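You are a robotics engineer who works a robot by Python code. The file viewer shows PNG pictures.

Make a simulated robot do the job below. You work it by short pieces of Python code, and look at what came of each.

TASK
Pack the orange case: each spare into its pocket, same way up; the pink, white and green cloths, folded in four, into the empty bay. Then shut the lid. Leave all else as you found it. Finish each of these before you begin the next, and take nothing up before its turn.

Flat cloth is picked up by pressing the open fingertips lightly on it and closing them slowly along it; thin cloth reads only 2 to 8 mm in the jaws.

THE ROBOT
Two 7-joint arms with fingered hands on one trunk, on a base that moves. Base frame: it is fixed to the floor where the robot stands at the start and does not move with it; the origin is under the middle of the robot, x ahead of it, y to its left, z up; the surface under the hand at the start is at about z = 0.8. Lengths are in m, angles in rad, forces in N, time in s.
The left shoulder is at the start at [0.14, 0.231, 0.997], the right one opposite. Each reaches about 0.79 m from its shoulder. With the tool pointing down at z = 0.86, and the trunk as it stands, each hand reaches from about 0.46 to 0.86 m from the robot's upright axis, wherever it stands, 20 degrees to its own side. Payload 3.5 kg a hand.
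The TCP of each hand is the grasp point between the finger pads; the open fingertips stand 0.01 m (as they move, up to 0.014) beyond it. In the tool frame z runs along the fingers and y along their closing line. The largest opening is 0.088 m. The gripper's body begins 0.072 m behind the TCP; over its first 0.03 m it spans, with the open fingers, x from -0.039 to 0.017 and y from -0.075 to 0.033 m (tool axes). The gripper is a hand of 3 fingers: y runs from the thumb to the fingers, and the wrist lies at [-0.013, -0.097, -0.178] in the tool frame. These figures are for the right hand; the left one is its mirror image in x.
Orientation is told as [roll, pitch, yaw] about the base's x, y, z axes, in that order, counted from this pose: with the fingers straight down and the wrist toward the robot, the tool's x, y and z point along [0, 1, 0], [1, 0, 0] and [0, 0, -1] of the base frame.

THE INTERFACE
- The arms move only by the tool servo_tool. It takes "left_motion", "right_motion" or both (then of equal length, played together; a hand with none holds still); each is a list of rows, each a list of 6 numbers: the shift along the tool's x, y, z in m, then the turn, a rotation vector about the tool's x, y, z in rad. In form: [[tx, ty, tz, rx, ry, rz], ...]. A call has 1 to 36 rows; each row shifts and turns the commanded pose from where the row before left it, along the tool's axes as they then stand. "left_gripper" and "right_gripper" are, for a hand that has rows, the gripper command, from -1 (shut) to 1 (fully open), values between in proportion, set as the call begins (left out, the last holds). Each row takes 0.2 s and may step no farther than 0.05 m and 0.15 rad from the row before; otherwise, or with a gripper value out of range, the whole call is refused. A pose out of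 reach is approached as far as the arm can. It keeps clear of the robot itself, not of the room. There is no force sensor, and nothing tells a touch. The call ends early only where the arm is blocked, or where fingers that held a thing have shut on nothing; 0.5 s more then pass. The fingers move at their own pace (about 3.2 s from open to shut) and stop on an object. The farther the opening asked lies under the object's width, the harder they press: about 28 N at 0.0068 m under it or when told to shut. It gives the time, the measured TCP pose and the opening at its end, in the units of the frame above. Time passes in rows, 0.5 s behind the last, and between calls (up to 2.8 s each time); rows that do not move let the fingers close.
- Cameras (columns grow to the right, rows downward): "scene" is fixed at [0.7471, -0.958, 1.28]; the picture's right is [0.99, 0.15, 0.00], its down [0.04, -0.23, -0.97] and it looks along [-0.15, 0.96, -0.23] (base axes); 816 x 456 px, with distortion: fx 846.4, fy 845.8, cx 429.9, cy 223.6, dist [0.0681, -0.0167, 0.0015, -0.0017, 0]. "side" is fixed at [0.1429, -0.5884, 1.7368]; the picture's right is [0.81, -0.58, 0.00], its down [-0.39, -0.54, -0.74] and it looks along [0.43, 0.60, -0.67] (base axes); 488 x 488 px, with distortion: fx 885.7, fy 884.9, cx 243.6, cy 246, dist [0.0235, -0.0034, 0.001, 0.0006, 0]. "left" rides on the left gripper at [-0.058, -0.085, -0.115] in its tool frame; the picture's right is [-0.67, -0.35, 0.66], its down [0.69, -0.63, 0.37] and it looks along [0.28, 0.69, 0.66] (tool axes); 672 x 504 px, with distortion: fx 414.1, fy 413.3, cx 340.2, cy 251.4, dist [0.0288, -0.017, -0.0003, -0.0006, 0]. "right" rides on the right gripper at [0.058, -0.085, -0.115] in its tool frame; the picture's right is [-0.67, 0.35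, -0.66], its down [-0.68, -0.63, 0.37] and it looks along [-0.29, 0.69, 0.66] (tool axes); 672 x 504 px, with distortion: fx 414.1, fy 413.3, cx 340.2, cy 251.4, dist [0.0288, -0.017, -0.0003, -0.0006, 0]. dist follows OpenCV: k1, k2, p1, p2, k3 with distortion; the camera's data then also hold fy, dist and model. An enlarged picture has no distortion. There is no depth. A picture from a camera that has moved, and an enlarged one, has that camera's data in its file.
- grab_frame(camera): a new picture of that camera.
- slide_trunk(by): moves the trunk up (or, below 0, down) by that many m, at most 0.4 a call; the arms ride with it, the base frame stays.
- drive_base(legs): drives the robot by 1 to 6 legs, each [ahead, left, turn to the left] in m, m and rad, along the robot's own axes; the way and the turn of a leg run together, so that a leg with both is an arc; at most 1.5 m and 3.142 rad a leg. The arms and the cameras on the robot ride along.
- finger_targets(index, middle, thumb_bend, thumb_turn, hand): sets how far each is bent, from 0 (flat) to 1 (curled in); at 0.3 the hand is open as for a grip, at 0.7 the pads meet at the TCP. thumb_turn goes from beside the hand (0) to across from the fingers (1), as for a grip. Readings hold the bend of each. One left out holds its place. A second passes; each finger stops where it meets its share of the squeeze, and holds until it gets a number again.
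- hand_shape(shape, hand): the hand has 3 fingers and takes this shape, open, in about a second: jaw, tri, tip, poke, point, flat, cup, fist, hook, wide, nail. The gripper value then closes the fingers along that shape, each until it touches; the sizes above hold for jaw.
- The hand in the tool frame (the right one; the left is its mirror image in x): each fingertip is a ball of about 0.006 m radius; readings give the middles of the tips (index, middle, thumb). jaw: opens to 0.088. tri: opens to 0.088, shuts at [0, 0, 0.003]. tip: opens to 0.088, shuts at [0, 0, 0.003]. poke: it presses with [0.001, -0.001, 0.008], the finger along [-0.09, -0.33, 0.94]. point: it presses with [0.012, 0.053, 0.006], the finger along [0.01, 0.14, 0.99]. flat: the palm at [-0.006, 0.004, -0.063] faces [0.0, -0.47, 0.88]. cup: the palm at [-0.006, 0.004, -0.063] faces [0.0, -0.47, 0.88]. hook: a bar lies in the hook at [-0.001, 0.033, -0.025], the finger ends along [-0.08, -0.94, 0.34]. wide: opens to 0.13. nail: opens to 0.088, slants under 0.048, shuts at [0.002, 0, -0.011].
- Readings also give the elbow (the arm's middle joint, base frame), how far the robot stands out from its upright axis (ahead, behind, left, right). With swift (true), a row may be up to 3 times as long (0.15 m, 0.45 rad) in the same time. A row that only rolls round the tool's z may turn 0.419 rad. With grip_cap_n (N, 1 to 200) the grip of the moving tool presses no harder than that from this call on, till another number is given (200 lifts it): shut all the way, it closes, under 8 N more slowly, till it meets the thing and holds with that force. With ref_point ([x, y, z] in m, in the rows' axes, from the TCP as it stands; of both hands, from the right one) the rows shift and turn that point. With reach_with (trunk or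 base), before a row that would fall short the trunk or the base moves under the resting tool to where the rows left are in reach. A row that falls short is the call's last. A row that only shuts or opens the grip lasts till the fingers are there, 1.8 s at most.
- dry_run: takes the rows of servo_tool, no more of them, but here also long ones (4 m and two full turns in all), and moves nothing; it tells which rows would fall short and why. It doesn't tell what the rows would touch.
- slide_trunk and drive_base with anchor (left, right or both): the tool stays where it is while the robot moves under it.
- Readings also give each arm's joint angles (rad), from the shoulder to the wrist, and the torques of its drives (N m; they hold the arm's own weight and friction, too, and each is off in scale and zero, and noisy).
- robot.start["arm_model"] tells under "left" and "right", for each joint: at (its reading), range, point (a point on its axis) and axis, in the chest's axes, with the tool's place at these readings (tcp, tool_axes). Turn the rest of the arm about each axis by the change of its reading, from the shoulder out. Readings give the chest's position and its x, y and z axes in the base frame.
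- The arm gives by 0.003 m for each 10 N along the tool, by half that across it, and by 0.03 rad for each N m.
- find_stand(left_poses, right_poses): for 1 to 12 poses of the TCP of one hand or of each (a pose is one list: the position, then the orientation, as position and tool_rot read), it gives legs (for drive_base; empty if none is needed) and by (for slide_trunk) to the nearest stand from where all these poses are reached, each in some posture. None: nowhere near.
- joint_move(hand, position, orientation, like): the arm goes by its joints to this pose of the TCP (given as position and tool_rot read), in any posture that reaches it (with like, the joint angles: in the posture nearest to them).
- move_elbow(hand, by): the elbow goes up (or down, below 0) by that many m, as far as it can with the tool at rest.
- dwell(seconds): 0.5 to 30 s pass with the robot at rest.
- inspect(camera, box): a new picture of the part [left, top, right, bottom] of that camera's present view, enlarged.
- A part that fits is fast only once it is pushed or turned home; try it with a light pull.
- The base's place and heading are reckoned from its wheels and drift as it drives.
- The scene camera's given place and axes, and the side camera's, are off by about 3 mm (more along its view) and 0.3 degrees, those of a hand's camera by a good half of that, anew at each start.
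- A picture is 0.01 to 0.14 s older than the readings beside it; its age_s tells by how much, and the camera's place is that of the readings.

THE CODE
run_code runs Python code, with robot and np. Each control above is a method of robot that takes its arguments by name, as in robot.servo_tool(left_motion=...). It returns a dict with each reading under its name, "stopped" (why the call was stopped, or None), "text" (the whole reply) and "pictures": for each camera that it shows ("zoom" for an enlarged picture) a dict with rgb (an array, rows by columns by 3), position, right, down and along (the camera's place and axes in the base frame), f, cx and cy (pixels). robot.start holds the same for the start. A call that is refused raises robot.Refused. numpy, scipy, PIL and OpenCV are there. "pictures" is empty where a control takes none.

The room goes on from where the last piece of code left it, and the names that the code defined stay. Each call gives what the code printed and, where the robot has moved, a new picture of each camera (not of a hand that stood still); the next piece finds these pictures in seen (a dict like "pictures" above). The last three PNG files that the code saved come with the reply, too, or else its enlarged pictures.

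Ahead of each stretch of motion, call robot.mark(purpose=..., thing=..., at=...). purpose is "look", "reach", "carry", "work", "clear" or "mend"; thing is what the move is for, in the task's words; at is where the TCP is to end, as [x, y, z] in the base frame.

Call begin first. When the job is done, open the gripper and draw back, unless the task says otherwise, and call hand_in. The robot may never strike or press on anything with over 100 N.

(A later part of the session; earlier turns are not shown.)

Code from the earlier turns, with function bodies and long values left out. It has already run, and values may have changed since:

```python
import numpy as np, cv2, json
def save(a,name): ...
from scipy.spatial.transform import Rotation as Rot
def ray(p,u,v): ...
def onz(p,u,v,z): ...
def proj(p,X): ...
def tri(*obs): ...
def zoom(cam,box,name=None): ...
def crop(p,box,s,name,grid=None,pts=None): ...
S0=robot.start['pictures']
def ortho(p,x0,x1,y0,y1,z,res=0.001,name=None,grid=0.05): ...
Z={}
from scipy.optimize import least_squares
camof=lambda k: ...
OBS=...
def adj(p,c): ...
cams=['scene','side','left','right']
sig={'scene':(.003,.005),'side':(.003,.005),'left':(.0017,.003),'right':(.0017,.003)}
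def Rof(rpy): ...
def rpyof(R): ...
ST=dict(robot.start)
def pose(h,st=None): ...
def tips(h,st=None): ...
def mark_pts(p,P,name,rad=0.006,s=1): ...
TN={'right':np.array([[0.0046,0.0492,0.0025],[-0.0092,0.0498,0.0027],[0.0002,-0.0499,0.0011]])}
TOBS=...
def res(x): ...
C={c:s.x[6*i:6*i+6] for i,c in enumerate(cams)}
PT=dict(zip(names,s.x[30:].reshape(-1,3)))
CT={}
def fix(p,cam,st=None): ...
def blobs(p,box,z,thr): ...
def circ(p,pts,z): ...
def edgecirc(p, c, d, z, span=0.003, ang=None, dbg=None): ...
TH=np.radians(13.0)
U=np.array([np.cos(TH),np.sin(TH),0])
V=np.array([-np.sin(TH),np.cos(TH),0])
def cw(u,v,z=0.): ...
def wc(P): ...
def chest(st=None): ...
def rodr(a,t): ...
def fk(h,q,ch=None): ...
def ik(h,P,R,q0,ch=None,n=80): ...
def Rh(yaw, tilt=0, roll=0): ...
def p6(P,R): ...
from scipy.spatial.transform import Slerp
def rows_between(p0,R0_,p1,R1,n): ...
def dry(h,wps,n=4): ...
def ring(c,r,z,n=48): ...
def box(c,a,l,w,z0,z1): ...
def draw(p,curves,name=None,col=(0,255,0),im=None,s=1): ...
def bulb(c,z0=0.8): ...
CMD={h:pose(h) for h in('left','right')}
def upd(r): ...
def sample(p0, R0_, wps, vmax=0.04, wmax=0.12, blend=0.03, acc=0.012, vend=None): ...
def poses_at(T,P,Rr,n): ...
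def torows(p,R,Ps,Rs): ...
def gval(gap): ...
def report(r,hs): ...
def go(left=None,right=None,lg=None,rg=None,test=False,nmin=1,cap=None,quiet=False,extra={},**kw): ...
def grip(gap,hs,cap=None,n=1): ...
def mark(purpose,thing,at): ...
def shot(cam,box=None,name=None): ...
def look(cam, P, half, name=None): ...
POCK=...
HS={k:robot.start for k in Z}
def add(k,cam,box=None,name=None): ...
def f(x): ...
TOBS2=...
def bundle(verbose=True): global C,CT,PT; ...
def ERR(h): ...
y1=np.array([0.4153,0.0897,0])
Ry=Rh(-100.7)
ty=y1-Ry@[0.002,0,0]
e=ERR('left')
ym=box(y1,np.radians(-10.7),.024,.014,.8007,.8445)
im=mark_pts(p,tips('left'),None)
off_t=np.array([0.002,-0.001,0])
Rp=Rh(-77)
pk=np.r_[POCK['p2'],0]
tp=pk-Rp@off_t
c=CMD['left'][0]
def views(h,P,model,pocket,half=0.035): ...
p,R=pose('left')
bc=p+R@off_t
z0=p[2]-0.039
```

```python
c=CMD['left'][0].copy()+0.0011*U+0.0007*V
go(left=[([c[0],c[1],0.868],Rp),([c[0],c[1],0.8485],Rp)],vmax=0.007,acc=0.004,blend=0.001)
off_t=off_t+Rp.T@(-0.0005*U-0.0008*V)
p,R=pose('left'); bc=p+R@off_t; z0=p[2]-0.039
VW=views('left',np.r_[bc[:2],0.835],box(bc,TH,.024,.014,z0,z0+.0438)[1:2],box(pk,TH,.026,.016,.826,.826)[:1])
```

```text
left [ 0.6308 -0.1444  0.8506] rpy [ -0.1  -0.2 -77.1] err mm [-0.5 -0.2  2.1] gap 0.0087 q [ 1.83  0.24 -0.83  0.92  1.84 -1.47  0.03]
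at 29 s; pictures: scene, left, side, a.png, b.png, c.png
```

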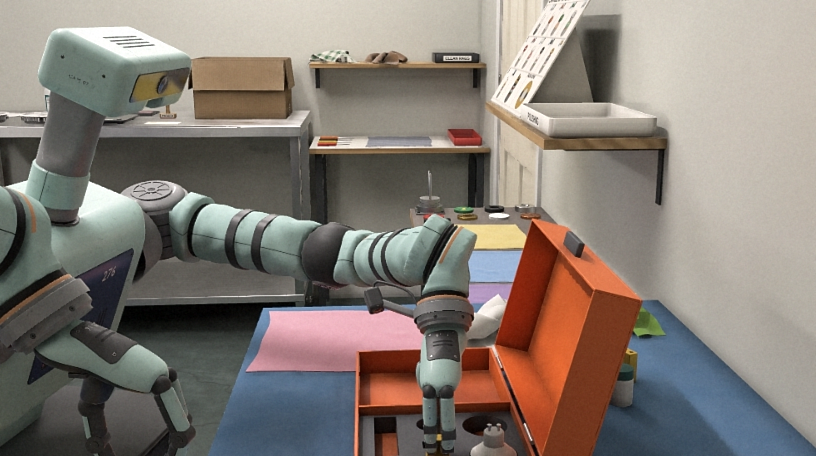

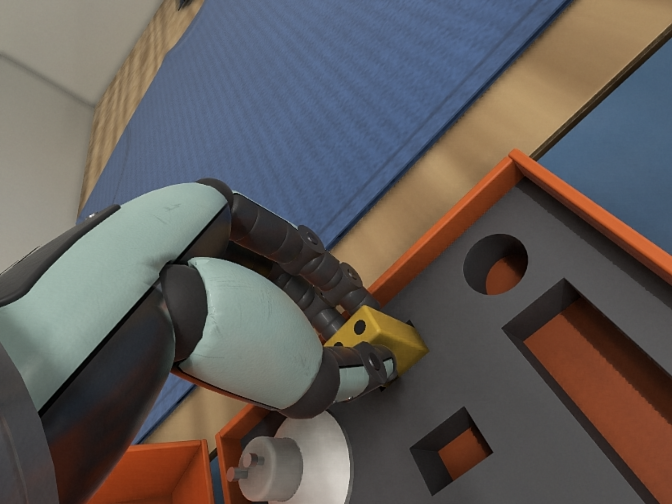

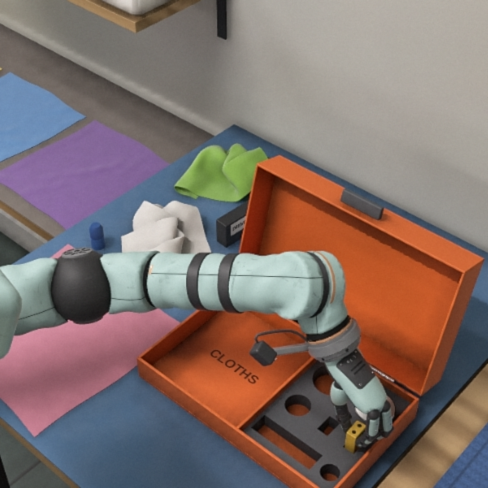

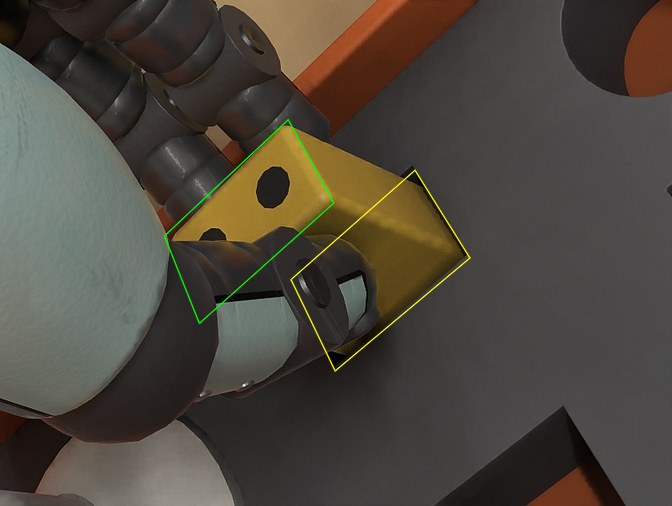

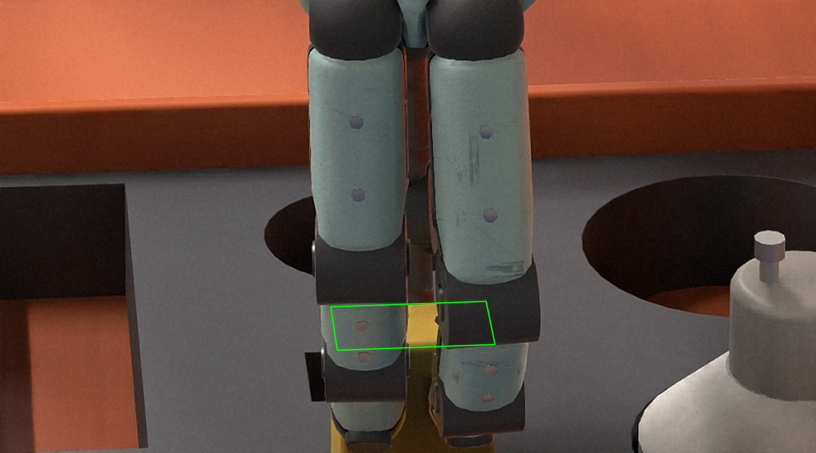

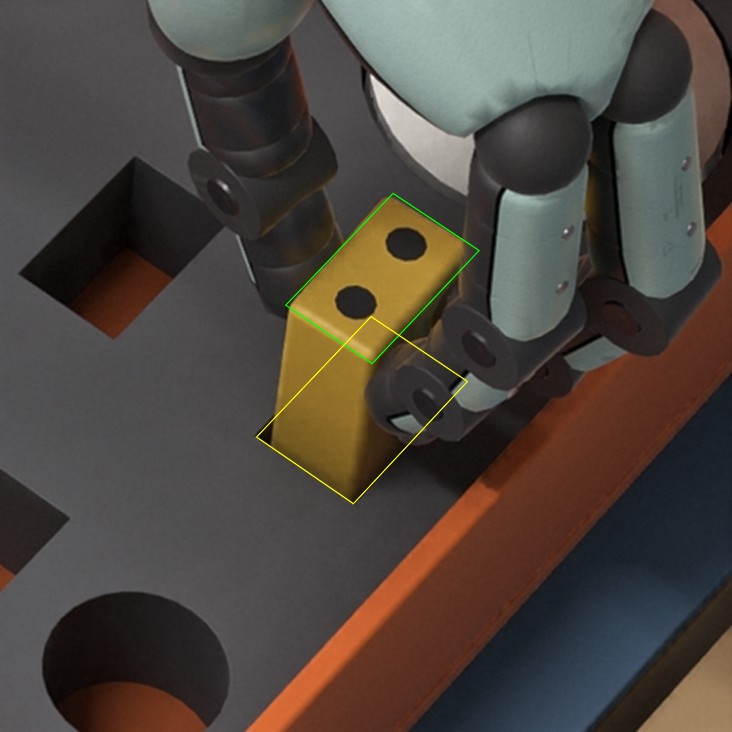

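```python
c=CMD['left'][0].copy()
mark('clear','spare yellow connector',[c[0],c[1],0.90])
grip(0.022,'left')
bl=np.array([0.5633,0.3877,0]); Rb=Rh(-65); tb=bl-Rb@[0.002,-0.001,0]
w=[([c[0],c[1],0.93],Rp),(tb+[0,0,0.93],Rb),(tb+[0,0,0.866],Rb)]
r=go(left=w,test=True)
assert 'short' not in r['text']
go(left=[([c[0],c[1],0.875],Rp)],vend=0.012)
mark('reach','blue spare',tb+[0,0,0.835])
go(left=w,lg=0.038,blend=0.04)
blue=lambda c,z0:[ring(c,.011,z0),ring(c,.011,z0+.036),ring(c,.007,z0+.0425)]
p=look('left',bl+[0,0,0.83],0.04); draw(p,blue(bl,0.8005),'a.png')
p=look('scene',bl+[0,0,0.84],0.05); im=mark_pts(p,tips('left'),None); draw(p,blue(bl,0.8005),'b.png',im=im)
p=look('side',np.r_[POCK['p2'],0.83],0.07); draw(p,box(POCK['p2'],TH,.024,.014,.8055,.8493)[1:2],'c.png')
```

```text
left [ 0.6308 -0.1443  0.8507] rpy [ -0.1  -0.2 -77.1] err mm [-0.5 -0.1  2.2] gap 0.0201 q [ 1.83  0.24 -0.83  0.92  1.84 -1.47  0.03]
  tips [[-0.0048, 0.0159, 0.0025], [0.0103, 0.0167, 0.005], [0.0007, -0.0182, 0.0034]]
20 rows: every row is in reach
left [ 0.6303 -0.144   0.8768] rpy [ -0.1  -0.3 -77.1] err mm [-1.   0.2  1.8] gap 0.0205 q [ 1.88  0.25 -0.81  0.9   1.88 -1.52  0.06]
left [0.5613 0.3854 0.867 ] rpy [  0.    0.  -64.9] err mm [-0.6 -0.5  1. ] gap 0.0357 q [ 0.95  1.47 -0.24  1.51  2.51 -1.74 -0.32]
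at 36 s; pictures: scene, left, side, a.png, b.png, c.png
```

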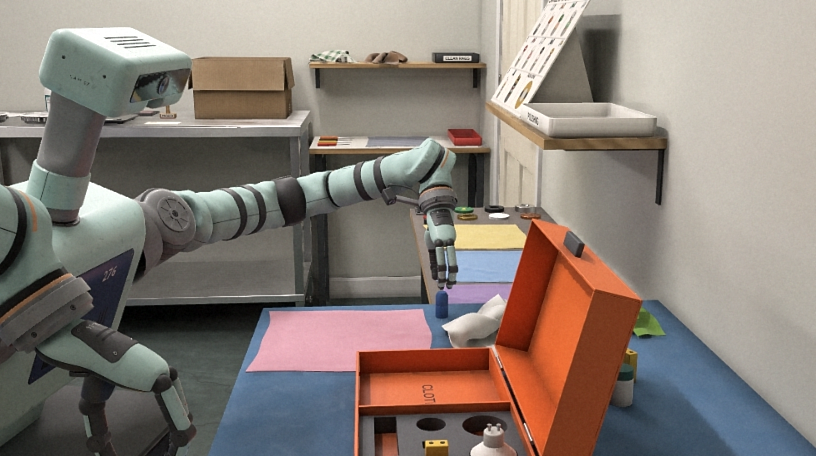

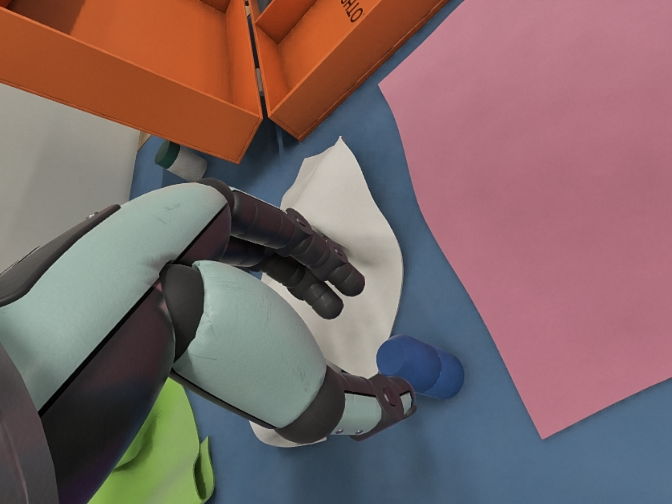

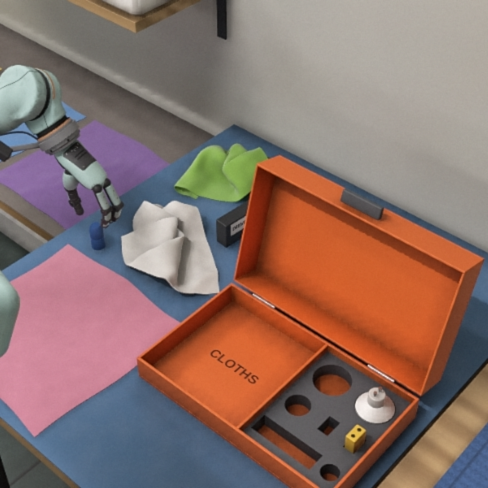

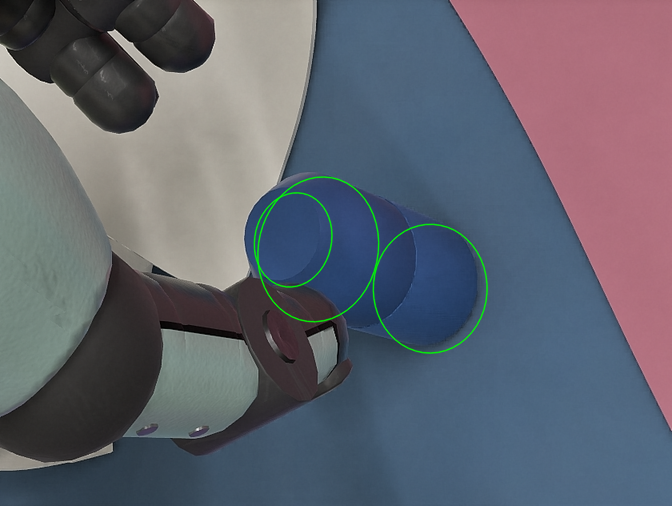

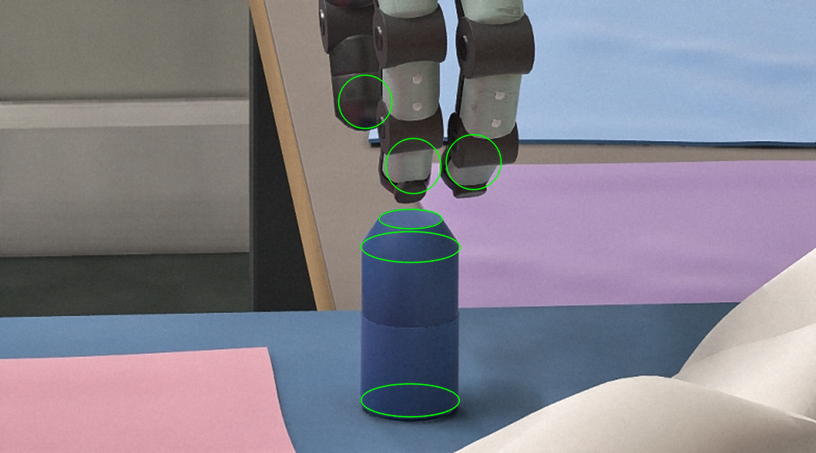

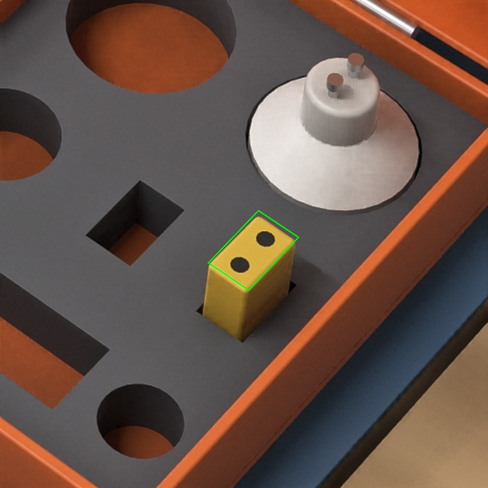

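```python
PJ=shot('left',[120,120,260,225]); PW1=shot('left')
print('jar top from here',onz(PW1,165,154,0.848))
bl=bl+[0.0011,-0.0003,0]; tb=bl-Rb@[0.002,-0.001,0]; e=ERR('left')
go(left=[(tb+[0,0,0.835]-e,Rb)],vmax=0.015)
grip(0,'left',cap=10)
zg=pose('left')[0][2]-0.8005
off_t=np.array([0.0022,-0.0012,0]); Rp=Rh(-65); pk=np.r_[POCK['small'],0]; tp=pk-Rp@off_t
mark('carry','blue spare',tp+[0,0,0.849])
c=CMD['left'][0]
go(left=[([c[0],c[1],0.925],Rb),(tp+[0,0,0.915],Rp),(tp+[0,0,0.868],Rp)],blend=0.035)
p,R=pose('left'); bc=p+R@off_t; z0=p[2]-zg; print(wc(bc)-wc(pk),z0)
VW=views('left',np.r_[bc[:2],0.845],blue(bc,z0),[ring(pk,.0121,.826)])
```

```text
jar top from here [0.82449203 0.11115317 0.848     ]
left [0.563  0.3855 0.8355] rpy [  0.   -0.1 -64.8] err mm [-0.6 -0.7  1.5] gap 0.0357 q [ 0.88  1.43 -0.22  1.52  2.45 -1.68 -0.37]
left [0.5629 0.3856 0.8358] rpy [  0.    0.  -64.9] err mm [-0.7 -0.6  1.8] gap 0.0118 q [ 0.88  1.43 -0.23  1.52  2.45 -1.68 -0.37]
  tips [[-0.0052, 0.0122, 0.0041], [0.0091, 0.0133, 0.0041], [0.0006, -0.0148, 0.0027]]
left [ 0.5785 -0.1596  0.8698] rpy [  0.1   0.  -64.9] err mm [-0.9 -0.2  1.8] gap 0.0121 q [ 1.84  0.33 -0.93  1.28  1.69 -1.47  0.58]
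[-9.33344197e-04  3.02337432e-05  8.69804400e-01] 0.8345
at 44 s; pictures: scene, left, side, a.png, b.png, c.png
```

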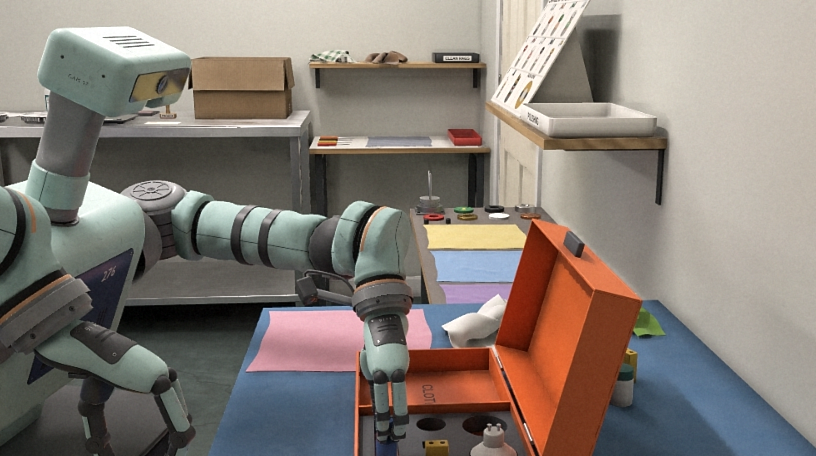

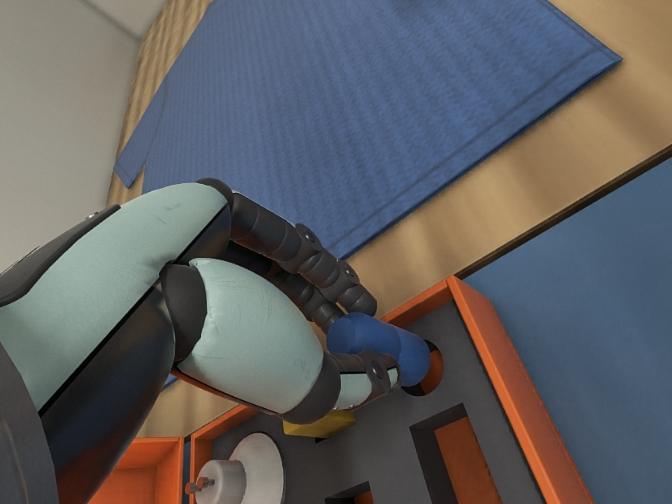

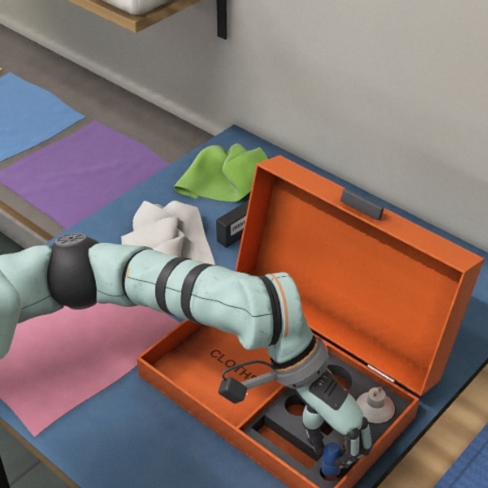

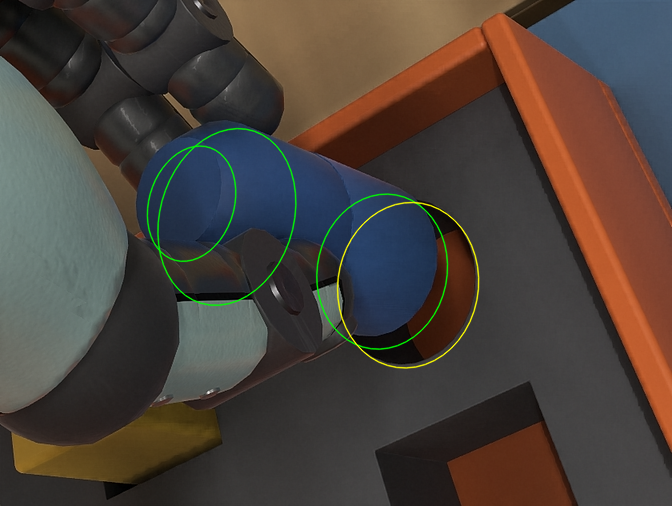

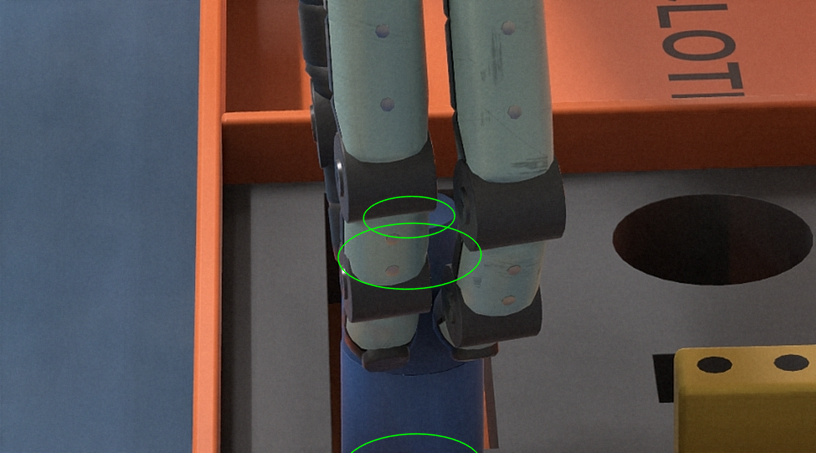

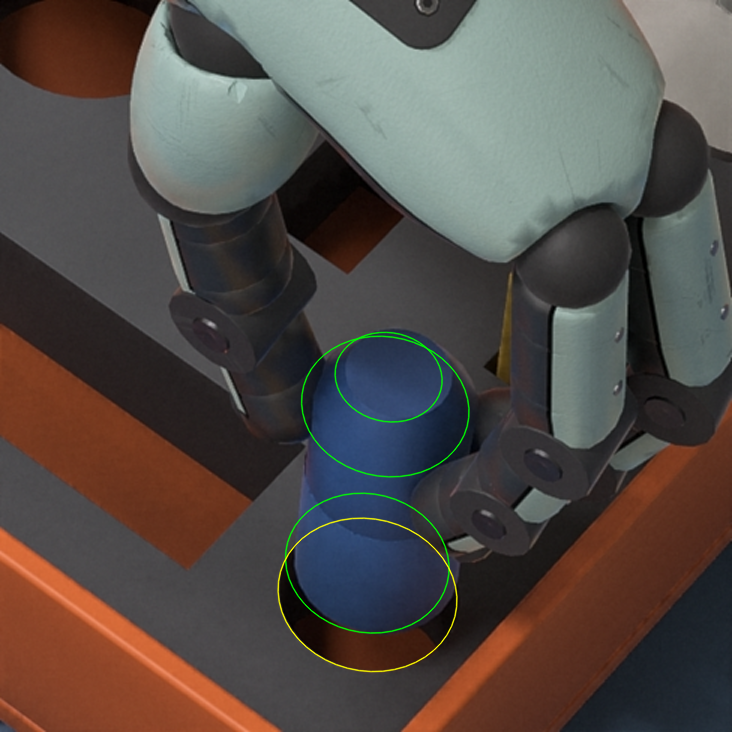

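```python
c=CMD['left'][0].copy()+0.0005*U+0.0014*V
go(left=[([c[0],c[1],0.865],Rp),([c[0],c[1],0.8475],Rp)],vmax=0.006,acc=0.004,blend=0.001)
off_t=off_t+Rp.T@(0.0004*U-0.0014*V)
p,R=pose('left'); bc=p+R@off_t; z0=p[2]-zg
VW=views('left',np.r_[bc[:2],0.835],blue(bc,z0)[1:],[ring(pk,.0121,.826)])
```

```text
left [ 0.5788 -0.158   0.8498] rpy [  0.1   0.  -64.9] err mm [-0.8 -0.1  2.3] gap 0.0121 q [ 1.8   0.33 -0.94  1.3   1.65 -1.44  0.57]
at 45 s; pictures: scene, left, side, a.png, b.png, c.png
```

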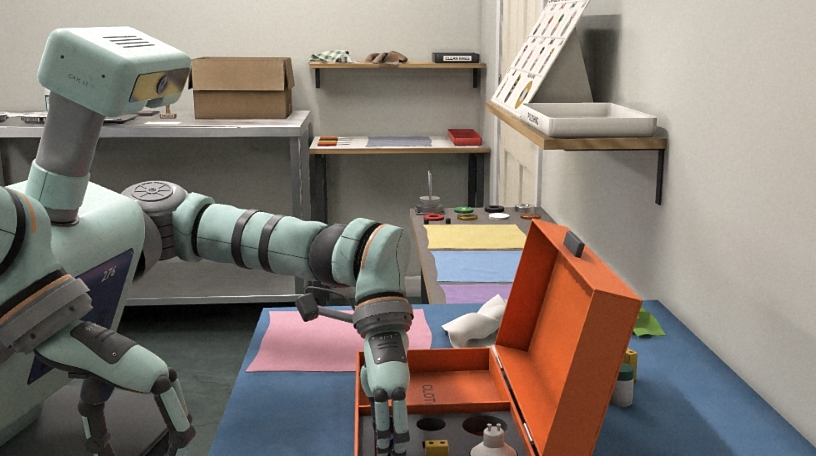

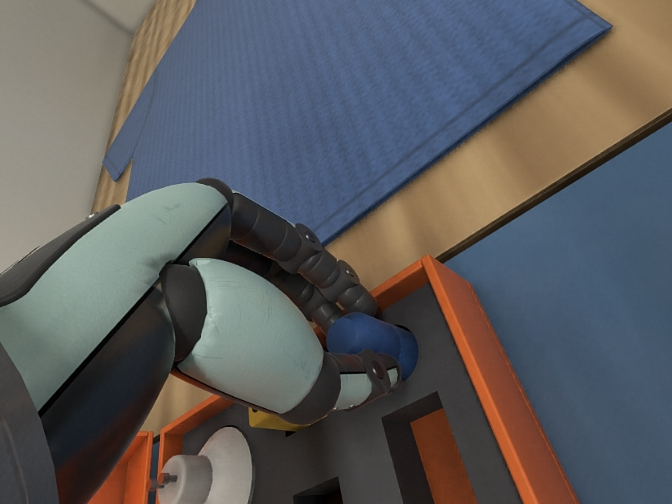

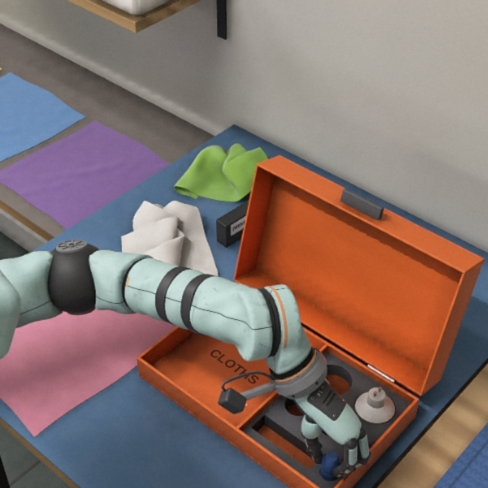

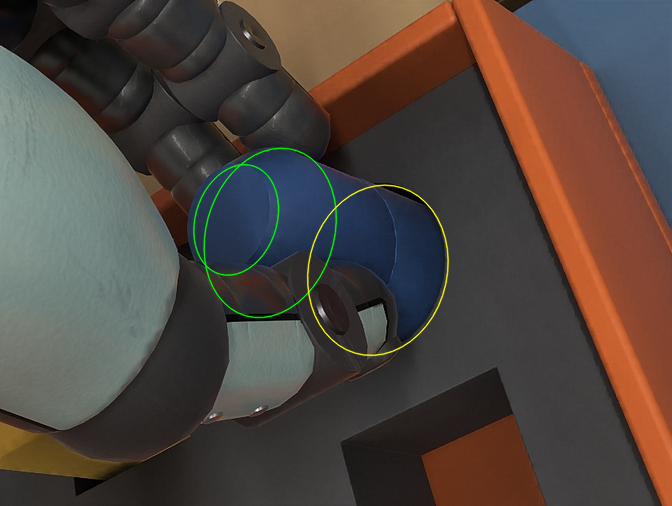

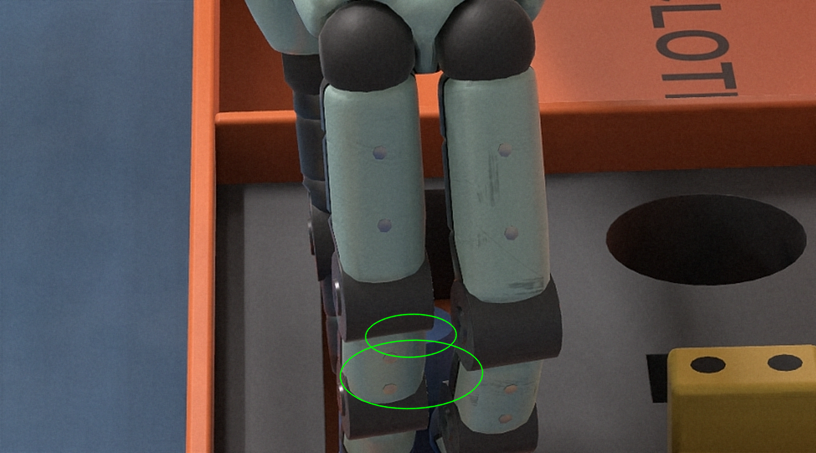

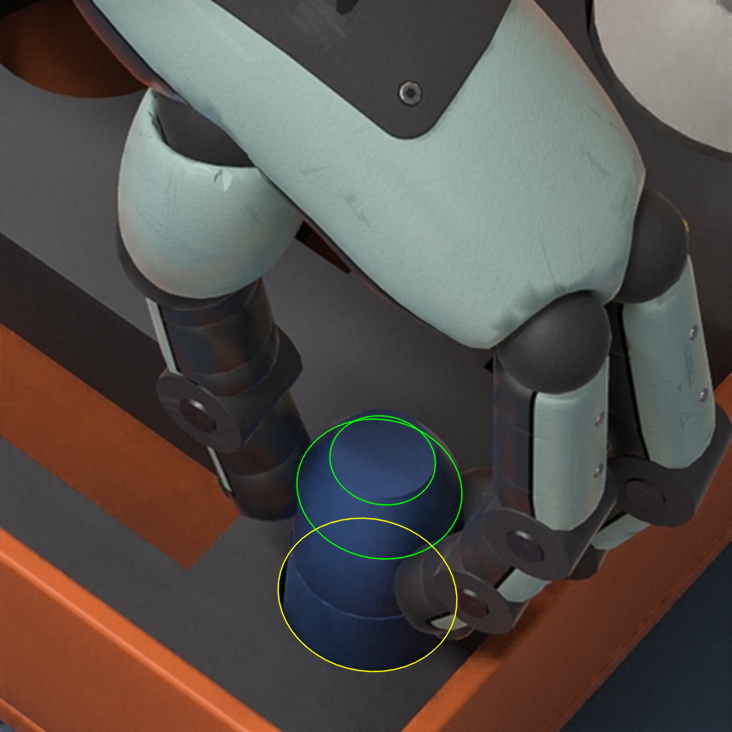

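```python
c=CMD['left'][0].copy()
mark('clear','blue spare',[c[0],c[1],0.93])
grip(0.026,'left')
go(left=[([c[0],c[1],0.92],Rp)])
print(ST['stands out'],ST['robot x, y, heading'],ST['chest position'],ST['trunk travel left (down, up)'])
p=look('side',np.r_[POCK['small'],0.83],0.07); draw(p,blue(POCK['small'],0.8055)[2:],'a.png')
sc=fix(S0['scene'],'scene')
for uv in[(62,388),(100,392),(160,401),(175,411),(172,427),(145,452)]: print(uv,onz(sc,*uv,0.744).round(3))
```

```text
left [ 0.5789 -0.1579  0.8499] rpy [  0.1   0.  -64.9] err mm [-0.7  0.   2.4] gap 0.0276 q [ 1.8   0.33 -0.94  1.3   1.65 -1.44  0.57]
  tips [[-0.0048, 0.0193, 0.0038], [0.0089, 0.0197, 0.0033], [0.0016, -0.0205, 0.0024]]
left [ 0.5793 -0.1585  0.9222] rpy [  0.    0.  -64.8] err mm [-0.3 -0.6  2.2] gap 0.0279 q [ 1.94  0.34 -0.89  1.23  1.79 -1.55  0.6 ]
[0.62, 0.24, 0.3, 0.57] [0.0001, 0.0028, 0.003] [0.0818, -0.0018, 0.9865] [-0.081, 0.373]
(62, 388) [0.02  0.149 0.744]
(100, 392) [0.084 0.142 0.744]
(160, 401) [0.186 0.124 0.744]
(175, 411) [0.222 0.096 0.744]
(172, 427) [0.24  0.049 0.744]
(145, 452) [ 0.236 -0.02   0.744]
at 48 s; pictures: scene, left, side, a.png
```

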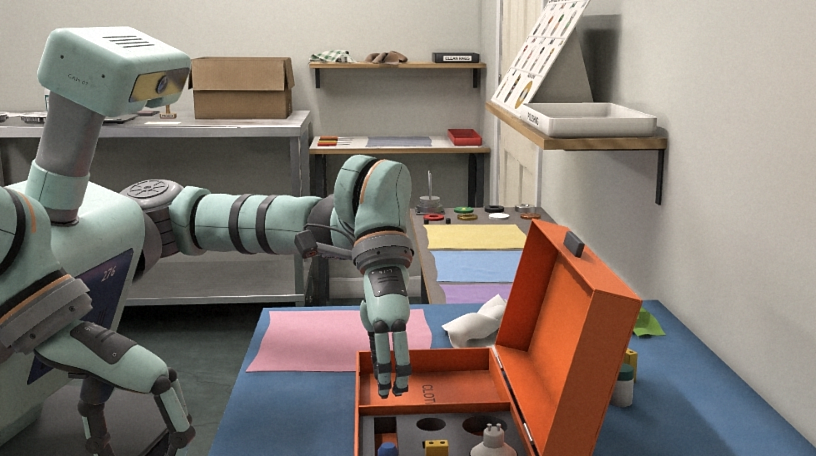

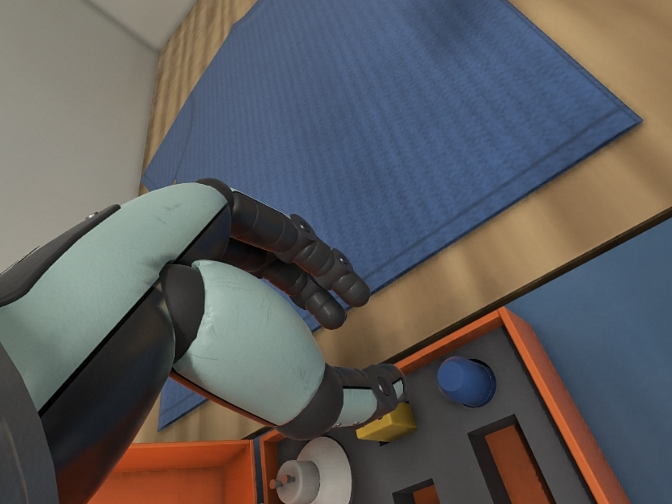

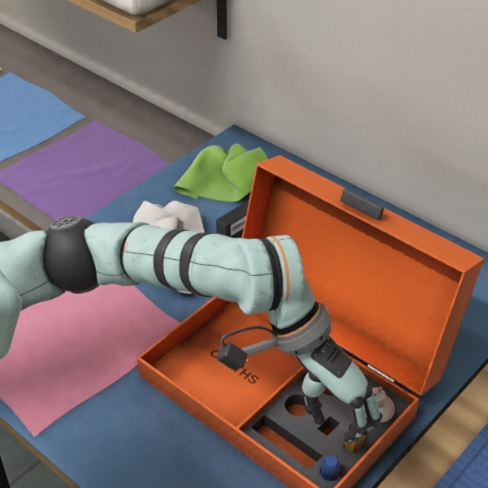

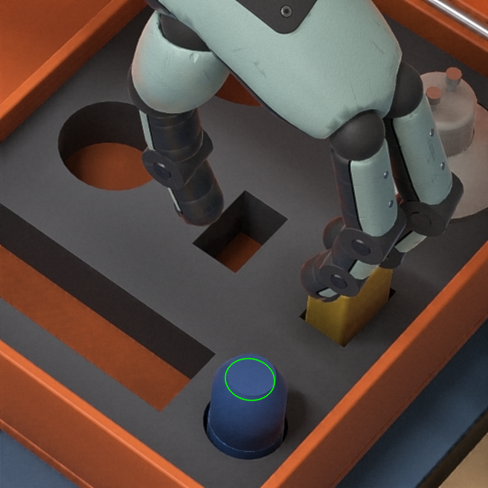

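```python
CH0=chest(robot.start)
def chest_at(bx,by,phi,ch=CH0):
    Rz=Rot.from_euler('z',phi).as_matrix(); return np.array([bx,by,0])+Rz@ch[0],Rz@ch[1]
def hand_spheres(h,gap=0.04):
    m=1 if h=='left' else -1; g=gap/2+0.006; S=[]
    for x in(-0.005,0.0095):
        S+=[([m*x,g,0.003],.008),([m*x*1.2,g+0.008,-0.012],.009),([m*x*1.4,max(g+0.012,0.036),-0.035],.009),([m*x*1.6,0.03,-0.065],.011)]
    S+=[([0,-g,0.002],.008),([0,-g-0.008,-0.015],.009),([0,-0.04,-0.04],.012),([m*.005,-0.04,-0.065],.018)]
    S+=[([m*.008,0.005,-0.082],.024),([m*.01,-0.025,-0.095],.027),([m*.012,-0.055,-0.112],.033),([m*.013,-0.075,-0.14],.036),([m*.013,-0.097,-0.178],.04),([m*.013,-0.131,-0.222],.04)]
    S+=[([-m*.06,-0.09,-0.12],.024),([-m*.035,-0.08,-0.13],.015)]
    return np.array([s[0] for s in S]),np.array([s[1] for s in S])
def boxd(P,lo,hi):
    d=np.maximum(lo-P,P-hi); return np.linalg.norm(np.maximum(d,0),axis=1)+np.minimum(d.max(1),0)
def lid_d(P,ang=105.):
    Q=wc(P); a=np.radians(ang); du=Q[:,0]-0.192; dz=Q[:,2]-0.839
    s=-du*np.cos(a)+dz*np.sin(a); t=du*np.sin(a)+dz*np.cos(a)
    L=np.c_[s,Q[:,1],t]
    return np.minimum(boxd(L,np.array([0,-0.317,0]),np.array([0.19,0.001,0.051])),boxd(L,np.array([0.19,-0.185,0.02]),np.array([0.205,-0.13,0.032])))
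def shelf_d(P): return boxd(wc(P),np.array([0.32,0.317,1.07]),np.array([0.55,1.2,1.14]))
def wall_d(P): return 0.535-wc(P)[:,0]
def arm_spheres(h,q,ch,gap=0.04):
    p,R,pts,_=fk(h,q,ch); c,r=hand_spheres(h,gap); Cc=p+c@R.T
    fa=np.linspace(pts[3],pts[5],8); ua=np.linspace(pts[1],pts[3],6)
    return np.vstack([Cc,fa,ua]),np.r_[r,np.full(8,0.04),np.full(6,0.047)]
def clear(h,q,ch,gap=0.04):
    Cc,r=arm_spheres(h,q,ch,gap); d=lid_d(Cc)-r
    return round(d.min(),3),int(d.argmin()),round((shelf_d(Cc)-r).min(),3)
def Rtilt(P,R): return np.array(P,float),R
PICK={'drv':([0.767,0.282,0.841],Rh(-83.6)),'b2':([0.776,0.197,0.845],Rh(-55)),'y2':([0.853,0.165,0.839],Rh(-60,-15)),'jar':([0.838,0.098,0.838],Rh(-80,-20))}
PLACE={'drv':([0.566,-0.092,0.85],Rh(13)),'b2':([0.675,-0.05,0.85],Rh(-40)),'y2':([0.623,-0.105,0.85],Rh(13,-15)),'jar':([0.612,-0.057,0.85],Rh(-50,-20))}
def track(h,q,ch,P1,R1,n=8):
    p,R,_,_=fk(h,q,ch); sl=Slerp([0,1],Rot.from_matrix([R,R1])); e=0
    for t in np.linspace(0,1,n+1)[1:]: q,e=ik(h,p+(np.array(P1)-p)*t,sl(t).as_matrix(),q,ch,30)
    return q,e
qs=np.array([1.3,1.05,-0.5,1.6,2.37,-1.69,0.16])
for phi,fw,lat in[(-10,.065,0),(-20,.07,0),(-30,.075,0),(-20,.07,.06),(-20,.07,-.06),(-30,.075,.06),(-40,.085,0.03)]:
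    b=fw*U+lat*V; ch=chest_at(b[0],b[1],np.radians(phi)); print('phi',phi,fw,lat,b.round(3))
    for k in PICK:
        q,e=track('left',qs,ch,*PICK[k]); q2,e2=track('left',qs,ch,*PLACE[k])
        print('  ',k,'err %.3f'%e,q.round(1),clear('left',q,ch),'| %.3f'%e2,q2.round(1))
```

```text
phi -10 0.065 0 [0.063 0.015 0.   ]
   drv err 0.000 [ 1.4  1.1 -0.4  0.9  2.4 -2.1 -0.5] (np.float64(0.062), 2, np.float64(0.056)) | 0.000 [ 2.1  0.6 -1.4  1.9  2.  -2.2  2.9]
   b2 err 0.000 [ 1.3  1.1 -0.5  1.4  2.  -1.6  0.1] (np.float64(0.018), 13, np.float64(0.151)) | 0.000 [ 1.6  0.8 -0.9  1.8  1.6 -1.6  1.2]
   y2 err 0.000 [ 1.4  0.9 -0.3  0.9  2.  -1.5 -0.4] (np.float64(0.03), 18, np.float64(0.145)) | 0.000 [ 2.   0.5 -1.4  1.8  1.8 -2.5  3. ]
   jar err 0.000 [ 1.6  0.7 -0.3  0.5  2.2 -1.7 -0.7] (np.float64(0.008), 18, np.float64(0.192)) | 0.000 [ 1.3  0.9 -0.7  2.2  1.2 -1.4  1.1]
phi -20 0.07 0 [0.068 0.016 0.   ]
   drv err 0.000 [ 1.   1.4 -0.2  1.1  2.6 -2.  -0.5] (np.float64(0.062), 2, np.float64(0.056)) | 0.000 [ 2.3  0.8 -1.6  2.1  2.1 -2.   3. ]
   b2 err 0.000 [ 0.9  1.4 -0.2  1.5  2.1 -1.5  0. ] (np.float64(0.018), 13, np.float64(0.151)) | 0.000 [ 1.5  1.1 -0.8  2.   1.6 -1.6  1.3]
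   y2 err 0.000 [ 1.1  1.2 -0.2  1.1  2.1 -1.4 -0.3] (np.float64(0.03), 18, np.float64(0.145)) | 0.000 [ 2.4  0.7 -1.9  2.   1.9 -1.9  3. ]
   jar err 0.000 [ 1.2  1.  -0.2  0.9  2.3 -1.7 -0.6] (np.float64(0.008), 18, np.float64(0.192)) | 0.000 [ 1.1  1.1 -0.5  2.4  1.2 -1.4  1.2]
phi -30 0.075 0 [0.073 0.017 0.   ]
   drv err 0.000 [ 0.2  1.6  0.4  1.2  2.7 -1.9 -0.6] (np.float64(0.062), 2, np.float64(0.056)) | 0.000 [ 2.6  1.  -2.   2.3  2.  -1.7  3. ]
   b2 err 0.000 [ 0.1  1.6  0.5  1.6  2.2 -1.4 -0.1] (np.float64(0.018), 13, np.float64(0.151)) | 0.000 [ 1.2  1.4 -0.6  2.2  1.6 -1.6  1.3]
   y2 err 0.000 [ 0.6  1.4  0.2  1.3  2.2 -1.3 -0.4] (np.float64(0.03), 18, np.float64(0.145)) | 0.000 [ 2.8  0.7 -2.4  2.2  1.8 -1.5  3. ]
   jar err 0.000 [ 0.8  1.2  0.   1.1  2.4 -1.6 -0.6] (np.float64(0.008), 18, np.float64(0.192)) | 0.006 [ 0.7  1.1  0.   2.5  1.3 -1.6  1.2]
phi -20 0.07 0.06 [0.055 0.074 0.   ]
   drv err 0.000 [ 1.1  1.3 -0.3  1.1  2.5 -1.9 -0.4] (np.float64(0.062), 2, np.float64(0.056)) | 0.000 [ 2.2  0.7 -1.5  1.8  2.1 -2.2  3. ]
   b2 err 0.000 [ 1.1  1.3 -0.4  1.5  2.  -1.5  0.2] (np.float64(0.018), 13, np.float64(0.151)) | 0.000 [ 1.6  0.9 -0.9  1.8  1.6 -1.7  1.3]
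   y2 err 0.000 [ 1.2  1.1 -0.3  1.1  2.  -1.4 -0.3] (np.float64(0.03), 18, np.float64(0.145)) | 0.000 [ 2.1  0.6 -1.6  1.7  1.9 -2.3  3. ]
   jar err 0.000 [ 1.3  0.9 -0.3  0.9  2.2 -1.6 -0.6] (np.float64(0.008), 18, np.float64(0.192)) | 0.000 [ 1.2  0.9 -0.6  2.2  1.1 -1.5  1.3]
phi -20 0.07 -0.06 [ 0.082 -0.043  0.   ]
   drv err 0.000 [ 0.9  1.5 -0.1  1.   2.7 -2.1 -0.6] (np.float64(0.062), 2, np.float64(0.056)) | 0.000 [ 2.4  1.  -1.8  2.3  2.  -1.9  3. ]
   b2 err 0.000 [ 0.6  1.5 -0.   1.5  2.3 -1.4 -0.1] (np.float64(0.018), 13, np.float64(0.151)) | 0.000 [ 1.3  1.3 -0.7  2.1  1.7 -1.6  1.2]
   y2 err 0.000 [ 0.9  1.3 -0.1  1.1  2.2 -1.5 -0.4] (np.float64(0.03), 18, np.float64(0.145)) | 0.000 [ 2.7  0.7 -2.2  2.2  1.8 -1.6  3. ]
   jar err 0.000 [ 1.1  1.1 -0.1  1.   2.4 -1.7 -0.6] (np.float64(0.008), 18, np.float64(0.192)) | 0.000 [ 0.8  1.3 -0.3  2.5  1.2 -1.3  1.1]
phi -30 0.075 0.06 [0.06  0.075 0.   ]
   drv err 0.000 [ 0.4  1.6  0.2  1.2  2.6 -1.8 -0.6] (np.float64(0.062), 2, np.float64(0.056)) | 0.000 [ 2.4  0.9 -1.8  2.1  2.1 -1.9  3. ]
   b2 err 0.000 [ 0.4  1.6  0.1  1.6  2.2 -1.3  0. ] (np.float64(0.018), 13, np.float64(0.146)) | 0.000 [ 1.4  1.2 -0.7  2.   1.6 -1.7  1.4]
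   y2 err 0.000 [ 0.8  1.3 -0.   1.3  2.1 -1.3 -0.3] (np.float64(0.03), 18, np.float64(0.145)) | 0.000 [ 2.5  0.7 -2.1  1.9  1.9 -1.8  3. ]
   jar err 0.000 [ 1.   1.2 -0.1  1.1  2.3 -1.6 -0.5] (np.float64(0.008), 18, np.float64(0.192)) | 0.000 [ 1.   1.2 -0.5  2.4  1.1 -1.5  1.4]
phi -40 0.085 0.03 [0.076 0.048 0.   ]
   drv err 0.000 [-0.2  1.4  0.9  1.3  2.6 -2.1 -0.5] (np.float64(0.062), 2, np.float64(0.056)) | 0.000 [ 2.8  1.  -2.3  2.4  2.  -1.6  3. ]
   b2 err 0.000 [-0.2  1.3  0.9  1.7  2.1 -1.6  0.1] (np.float64(0.018), 13, np.float64(0.151)) | 0.000 [ 0.9  1.7 -0.4  2.3  1.6 -1.4  1.4]
   y2 err 0.000 [ 0.1  1.4  0.6  1.4  2.2 -1.3 -0.4] (np.float64(0.031), 18, np.float64(0.145)) | 0.008 [ 2.8  0.8 -2.5  2.2  1.9 -1.5  3. ]
   jar err 0.000 [ 0.4  1.3  0.4  1.3  2.5 -1.5 -0.6] (np.float64(0.008), 18, np.float64(0.192)) | 0.007 [-1.1  1.9  1.4  2.5  0.9 -0.9  1.6]
at 48 s; pictures: none, as the robot has not moved
```

```python
def as_if(wps,bx,by,phi):
    x0,y0,h0=ST['robot x, y, heading']; Rz=Rot.from_euler('z',h0-phi).as_matrix()
    return [(np.array([x0,y0,0])+Rz@(np.array(w[0],float)-[bx,by,0]),Rz@w[1]) for w in wps]
def dryw(h,wps,n=3):
    p,R=CMD[h]; rows=[]
    for w in wps:
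        P,Rw=np.array(w[0],float),w[1]; rows+=rows_between(p,R,P,Rw,n); p,R=P,Rw
    t=robot.dry_run(**{h+'_motion':rows})['text']; return t.split('\n')[0]
PICK['jar']=([0.838,0.098,0.838],Rh(-87,-22))
for phi,fw,lat in[(-8,.065,.06),(-13,.065,.06),(-13,.065,.10),(-18,.07,.10)]:
    b=fw*U+lat*V; ph=np.radians(phi); ch=chest_at(b[0],b[1],ph); print('phi',phi,fw,lat,b.round(3))
    q,e=track('left',qs,ch,*PICK['jar']); print(q.round(2),e,clear('left',q,ch,0.05))
    for k in PICK:
        P,R=PICK[k]; P2,R2=PLACE[k]
        w=[(cw(0.2,0.12,0.93),R),(P,R),(cw(0.2,0.12,0.93),R),(np.array(P2)+[0,0,0.06],R2),(P2,R2)]
        print('  ',k,dryw('left',as_if(w,b[0],b[1],ph))[:200])
```

```text
phi -8 0.065 0.06 [0.05  0.073 0.   ]
[ 1.83  0.5  -0.31  0.06  2.16 -1.74 -0.99] 0.027695159538461418 (np.float64(0.014), 18, np.float64(0.188))
   drv every row is in reach
   b2 every row is in reach
   y2 every row is in reach
   jar left hand would fall short: row 6 (row 6: the arm is stretched; short by 0.041 m and 0.0 rad; another posture of the arm reaches the last pose; with reach_with the robot looks for a place from which t
phi -13 0.065 0.06 [0.05  0.073 0.   ]
[ 1.8   0.61 -0.3   0.05  2.2  -1.79 -0.98] 0.011881658573104987 (np.float64(0.019), 18, np.float64(0.191))
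   drv every row is in reach
   b2 every row is in reach
   y2 every row is in reach
   jar left hand would fall short: row 6 (row 6: the arm is stretched; short by 0.015 m and 0.0 rad; another posture of the arm reaches the last pose; with reach_with the robot looks for a place from which t
phi -13 0.065 0.1 [0.041 0.112 0.   ]
[ 1.82  0.54 -0.34  0.05  2.19 -1.7  -0.99] 0.02154886269215142 (np.float64(0.016), 18, np.float64(0.189))
   drv every row is in reach
   b2 every row is in reach
   y2 every row is in reach
   jar left hand would fall short: row 6 (row 6: the arm is stretched; short by 0.03 m and 0.0 rad; another posture of the arm reaches the last pose; with reach_with the robot looks for a place from which th
phi -18 0.07 0.1 [0.046 0.113 0.   ]
[ 1.72  0.68 -0.32  0.19  2.22 -1.75 -0.91] 0.0007149631036368914 (np.float64(0.026), 18, np.float64(0.192))
   drv every row is in reach
   b2 every row is in reach
   y2 every row is in reach
   jar every row is in reach
at 48 s; pictures: scene, side
```

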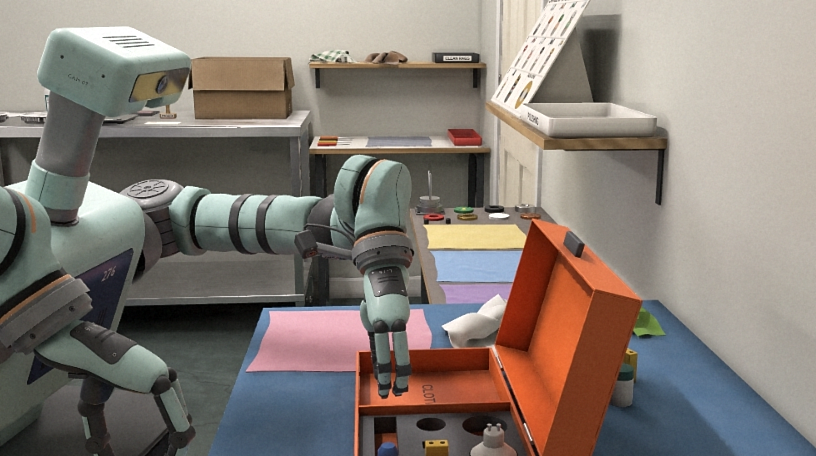

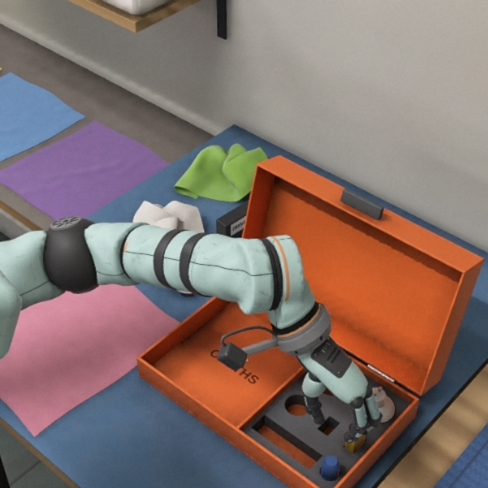

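```python
deck=np.array([(0.24,0.05),(0.222,0.1),(0.186,0.125),(0.02,0.15),(-0.24,0.15)]); deck=np.vstack([deck,deck*[1,-1]])
def deck_gap(bx,by,phi):
    P=np.c_[deck,np.zeros(len(deck))]@Rot.from_euler('z',phi).as_matrix().T+[bx,by,0]; return round(-0.168-wc(P)[:,0].max(),3)
print(deck_gap(0,0,0))
for phi,fw,lat in[(-22,.07,.05),(-22,.07,.08),(-26,.07,.07),(-26,.075,.04)]:
    b=fw*U+lat*V; ph=np.radians(phi); ch=chest_at(b[0],b[1],ph); print('phi',phi,fw,lat,b.round(3),'gap',deck_gap(b[0],b[1],ph))
    q,e=track('left',qs,ch,*PICK['jar']); print(q.round(2),e,clear('left',q,ch,0.05))
    for k in PICK:
        P,R=PICK[k]; P2,R2=PLACE[k]
        w=[(cw(0.2,0.12,0.93),R),(P,R),(cw(0.2,0.12,0.93),R),(np.array(P2)+[0,0,0.06],R2),(P2,R2)]
        print('  ',k,dryw('left',as_if(w,b[0],b[1],ph))[:200])
```

```text
0.084
phi -22 0.07 0.05 [0.057 0.064 0.   ] gap 0.02
[ 1.36  0.93 -0.23  0.73  2.34 -1.77 -0.67] 0.0001559572128892703 (np.float64(0.026), 18, np.float64(0.193))
   drv every row is in reach
   b2 every row is in reach
   y2 every row is in reach
   jar every row is in reach
phi -22 0.07 0.08 [0.05  0.094 0.   ] gap 0.02
[ 1.43  0.87 -0.25  0.65  2.29 -1.74 -0.7 ] 1.1976490087102376e-05 (np.float64(0.026), 18, np.float64(0.193))
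   drv every row is in reach
   b2 every row is in reach
   y2 every row is in reach
   jar every row is in reach
phi -26 0.07 0.07 [0.052 0.084 0.   ] gap 0.024
[ 1.28  1.   -0.18  0.8   2.35 -1.74 -0.65] 0.00011068504436872925 (np.float64(0.026), 18, np.float64(0.193))
   drv every row is in reach
   b2 every row is in reach
   y2 every row is in reach
   jar every row is in reach
phi -26 0.075 0.04 [0.064 0.056 0.   ] gap 0.019
[ 1.18  1.06 -0.14  0.9   2.41 -1.75 -0.63] 7.362126783946804e-05 (np.float64(0.026), 18, np.float64(0.193))
   drv every row is in reach
   b2 every row is in reach
   y2 every row is in reach
   jar left hand would fall short: row 9 (row 9: joint 5 at its end (1 is at the shoulder); short by 0.005 m and 0.0 rad; another posture of the arm reaches the last pose; with reach_with the robot looks for
at 48 s; pictures: scene, side
```

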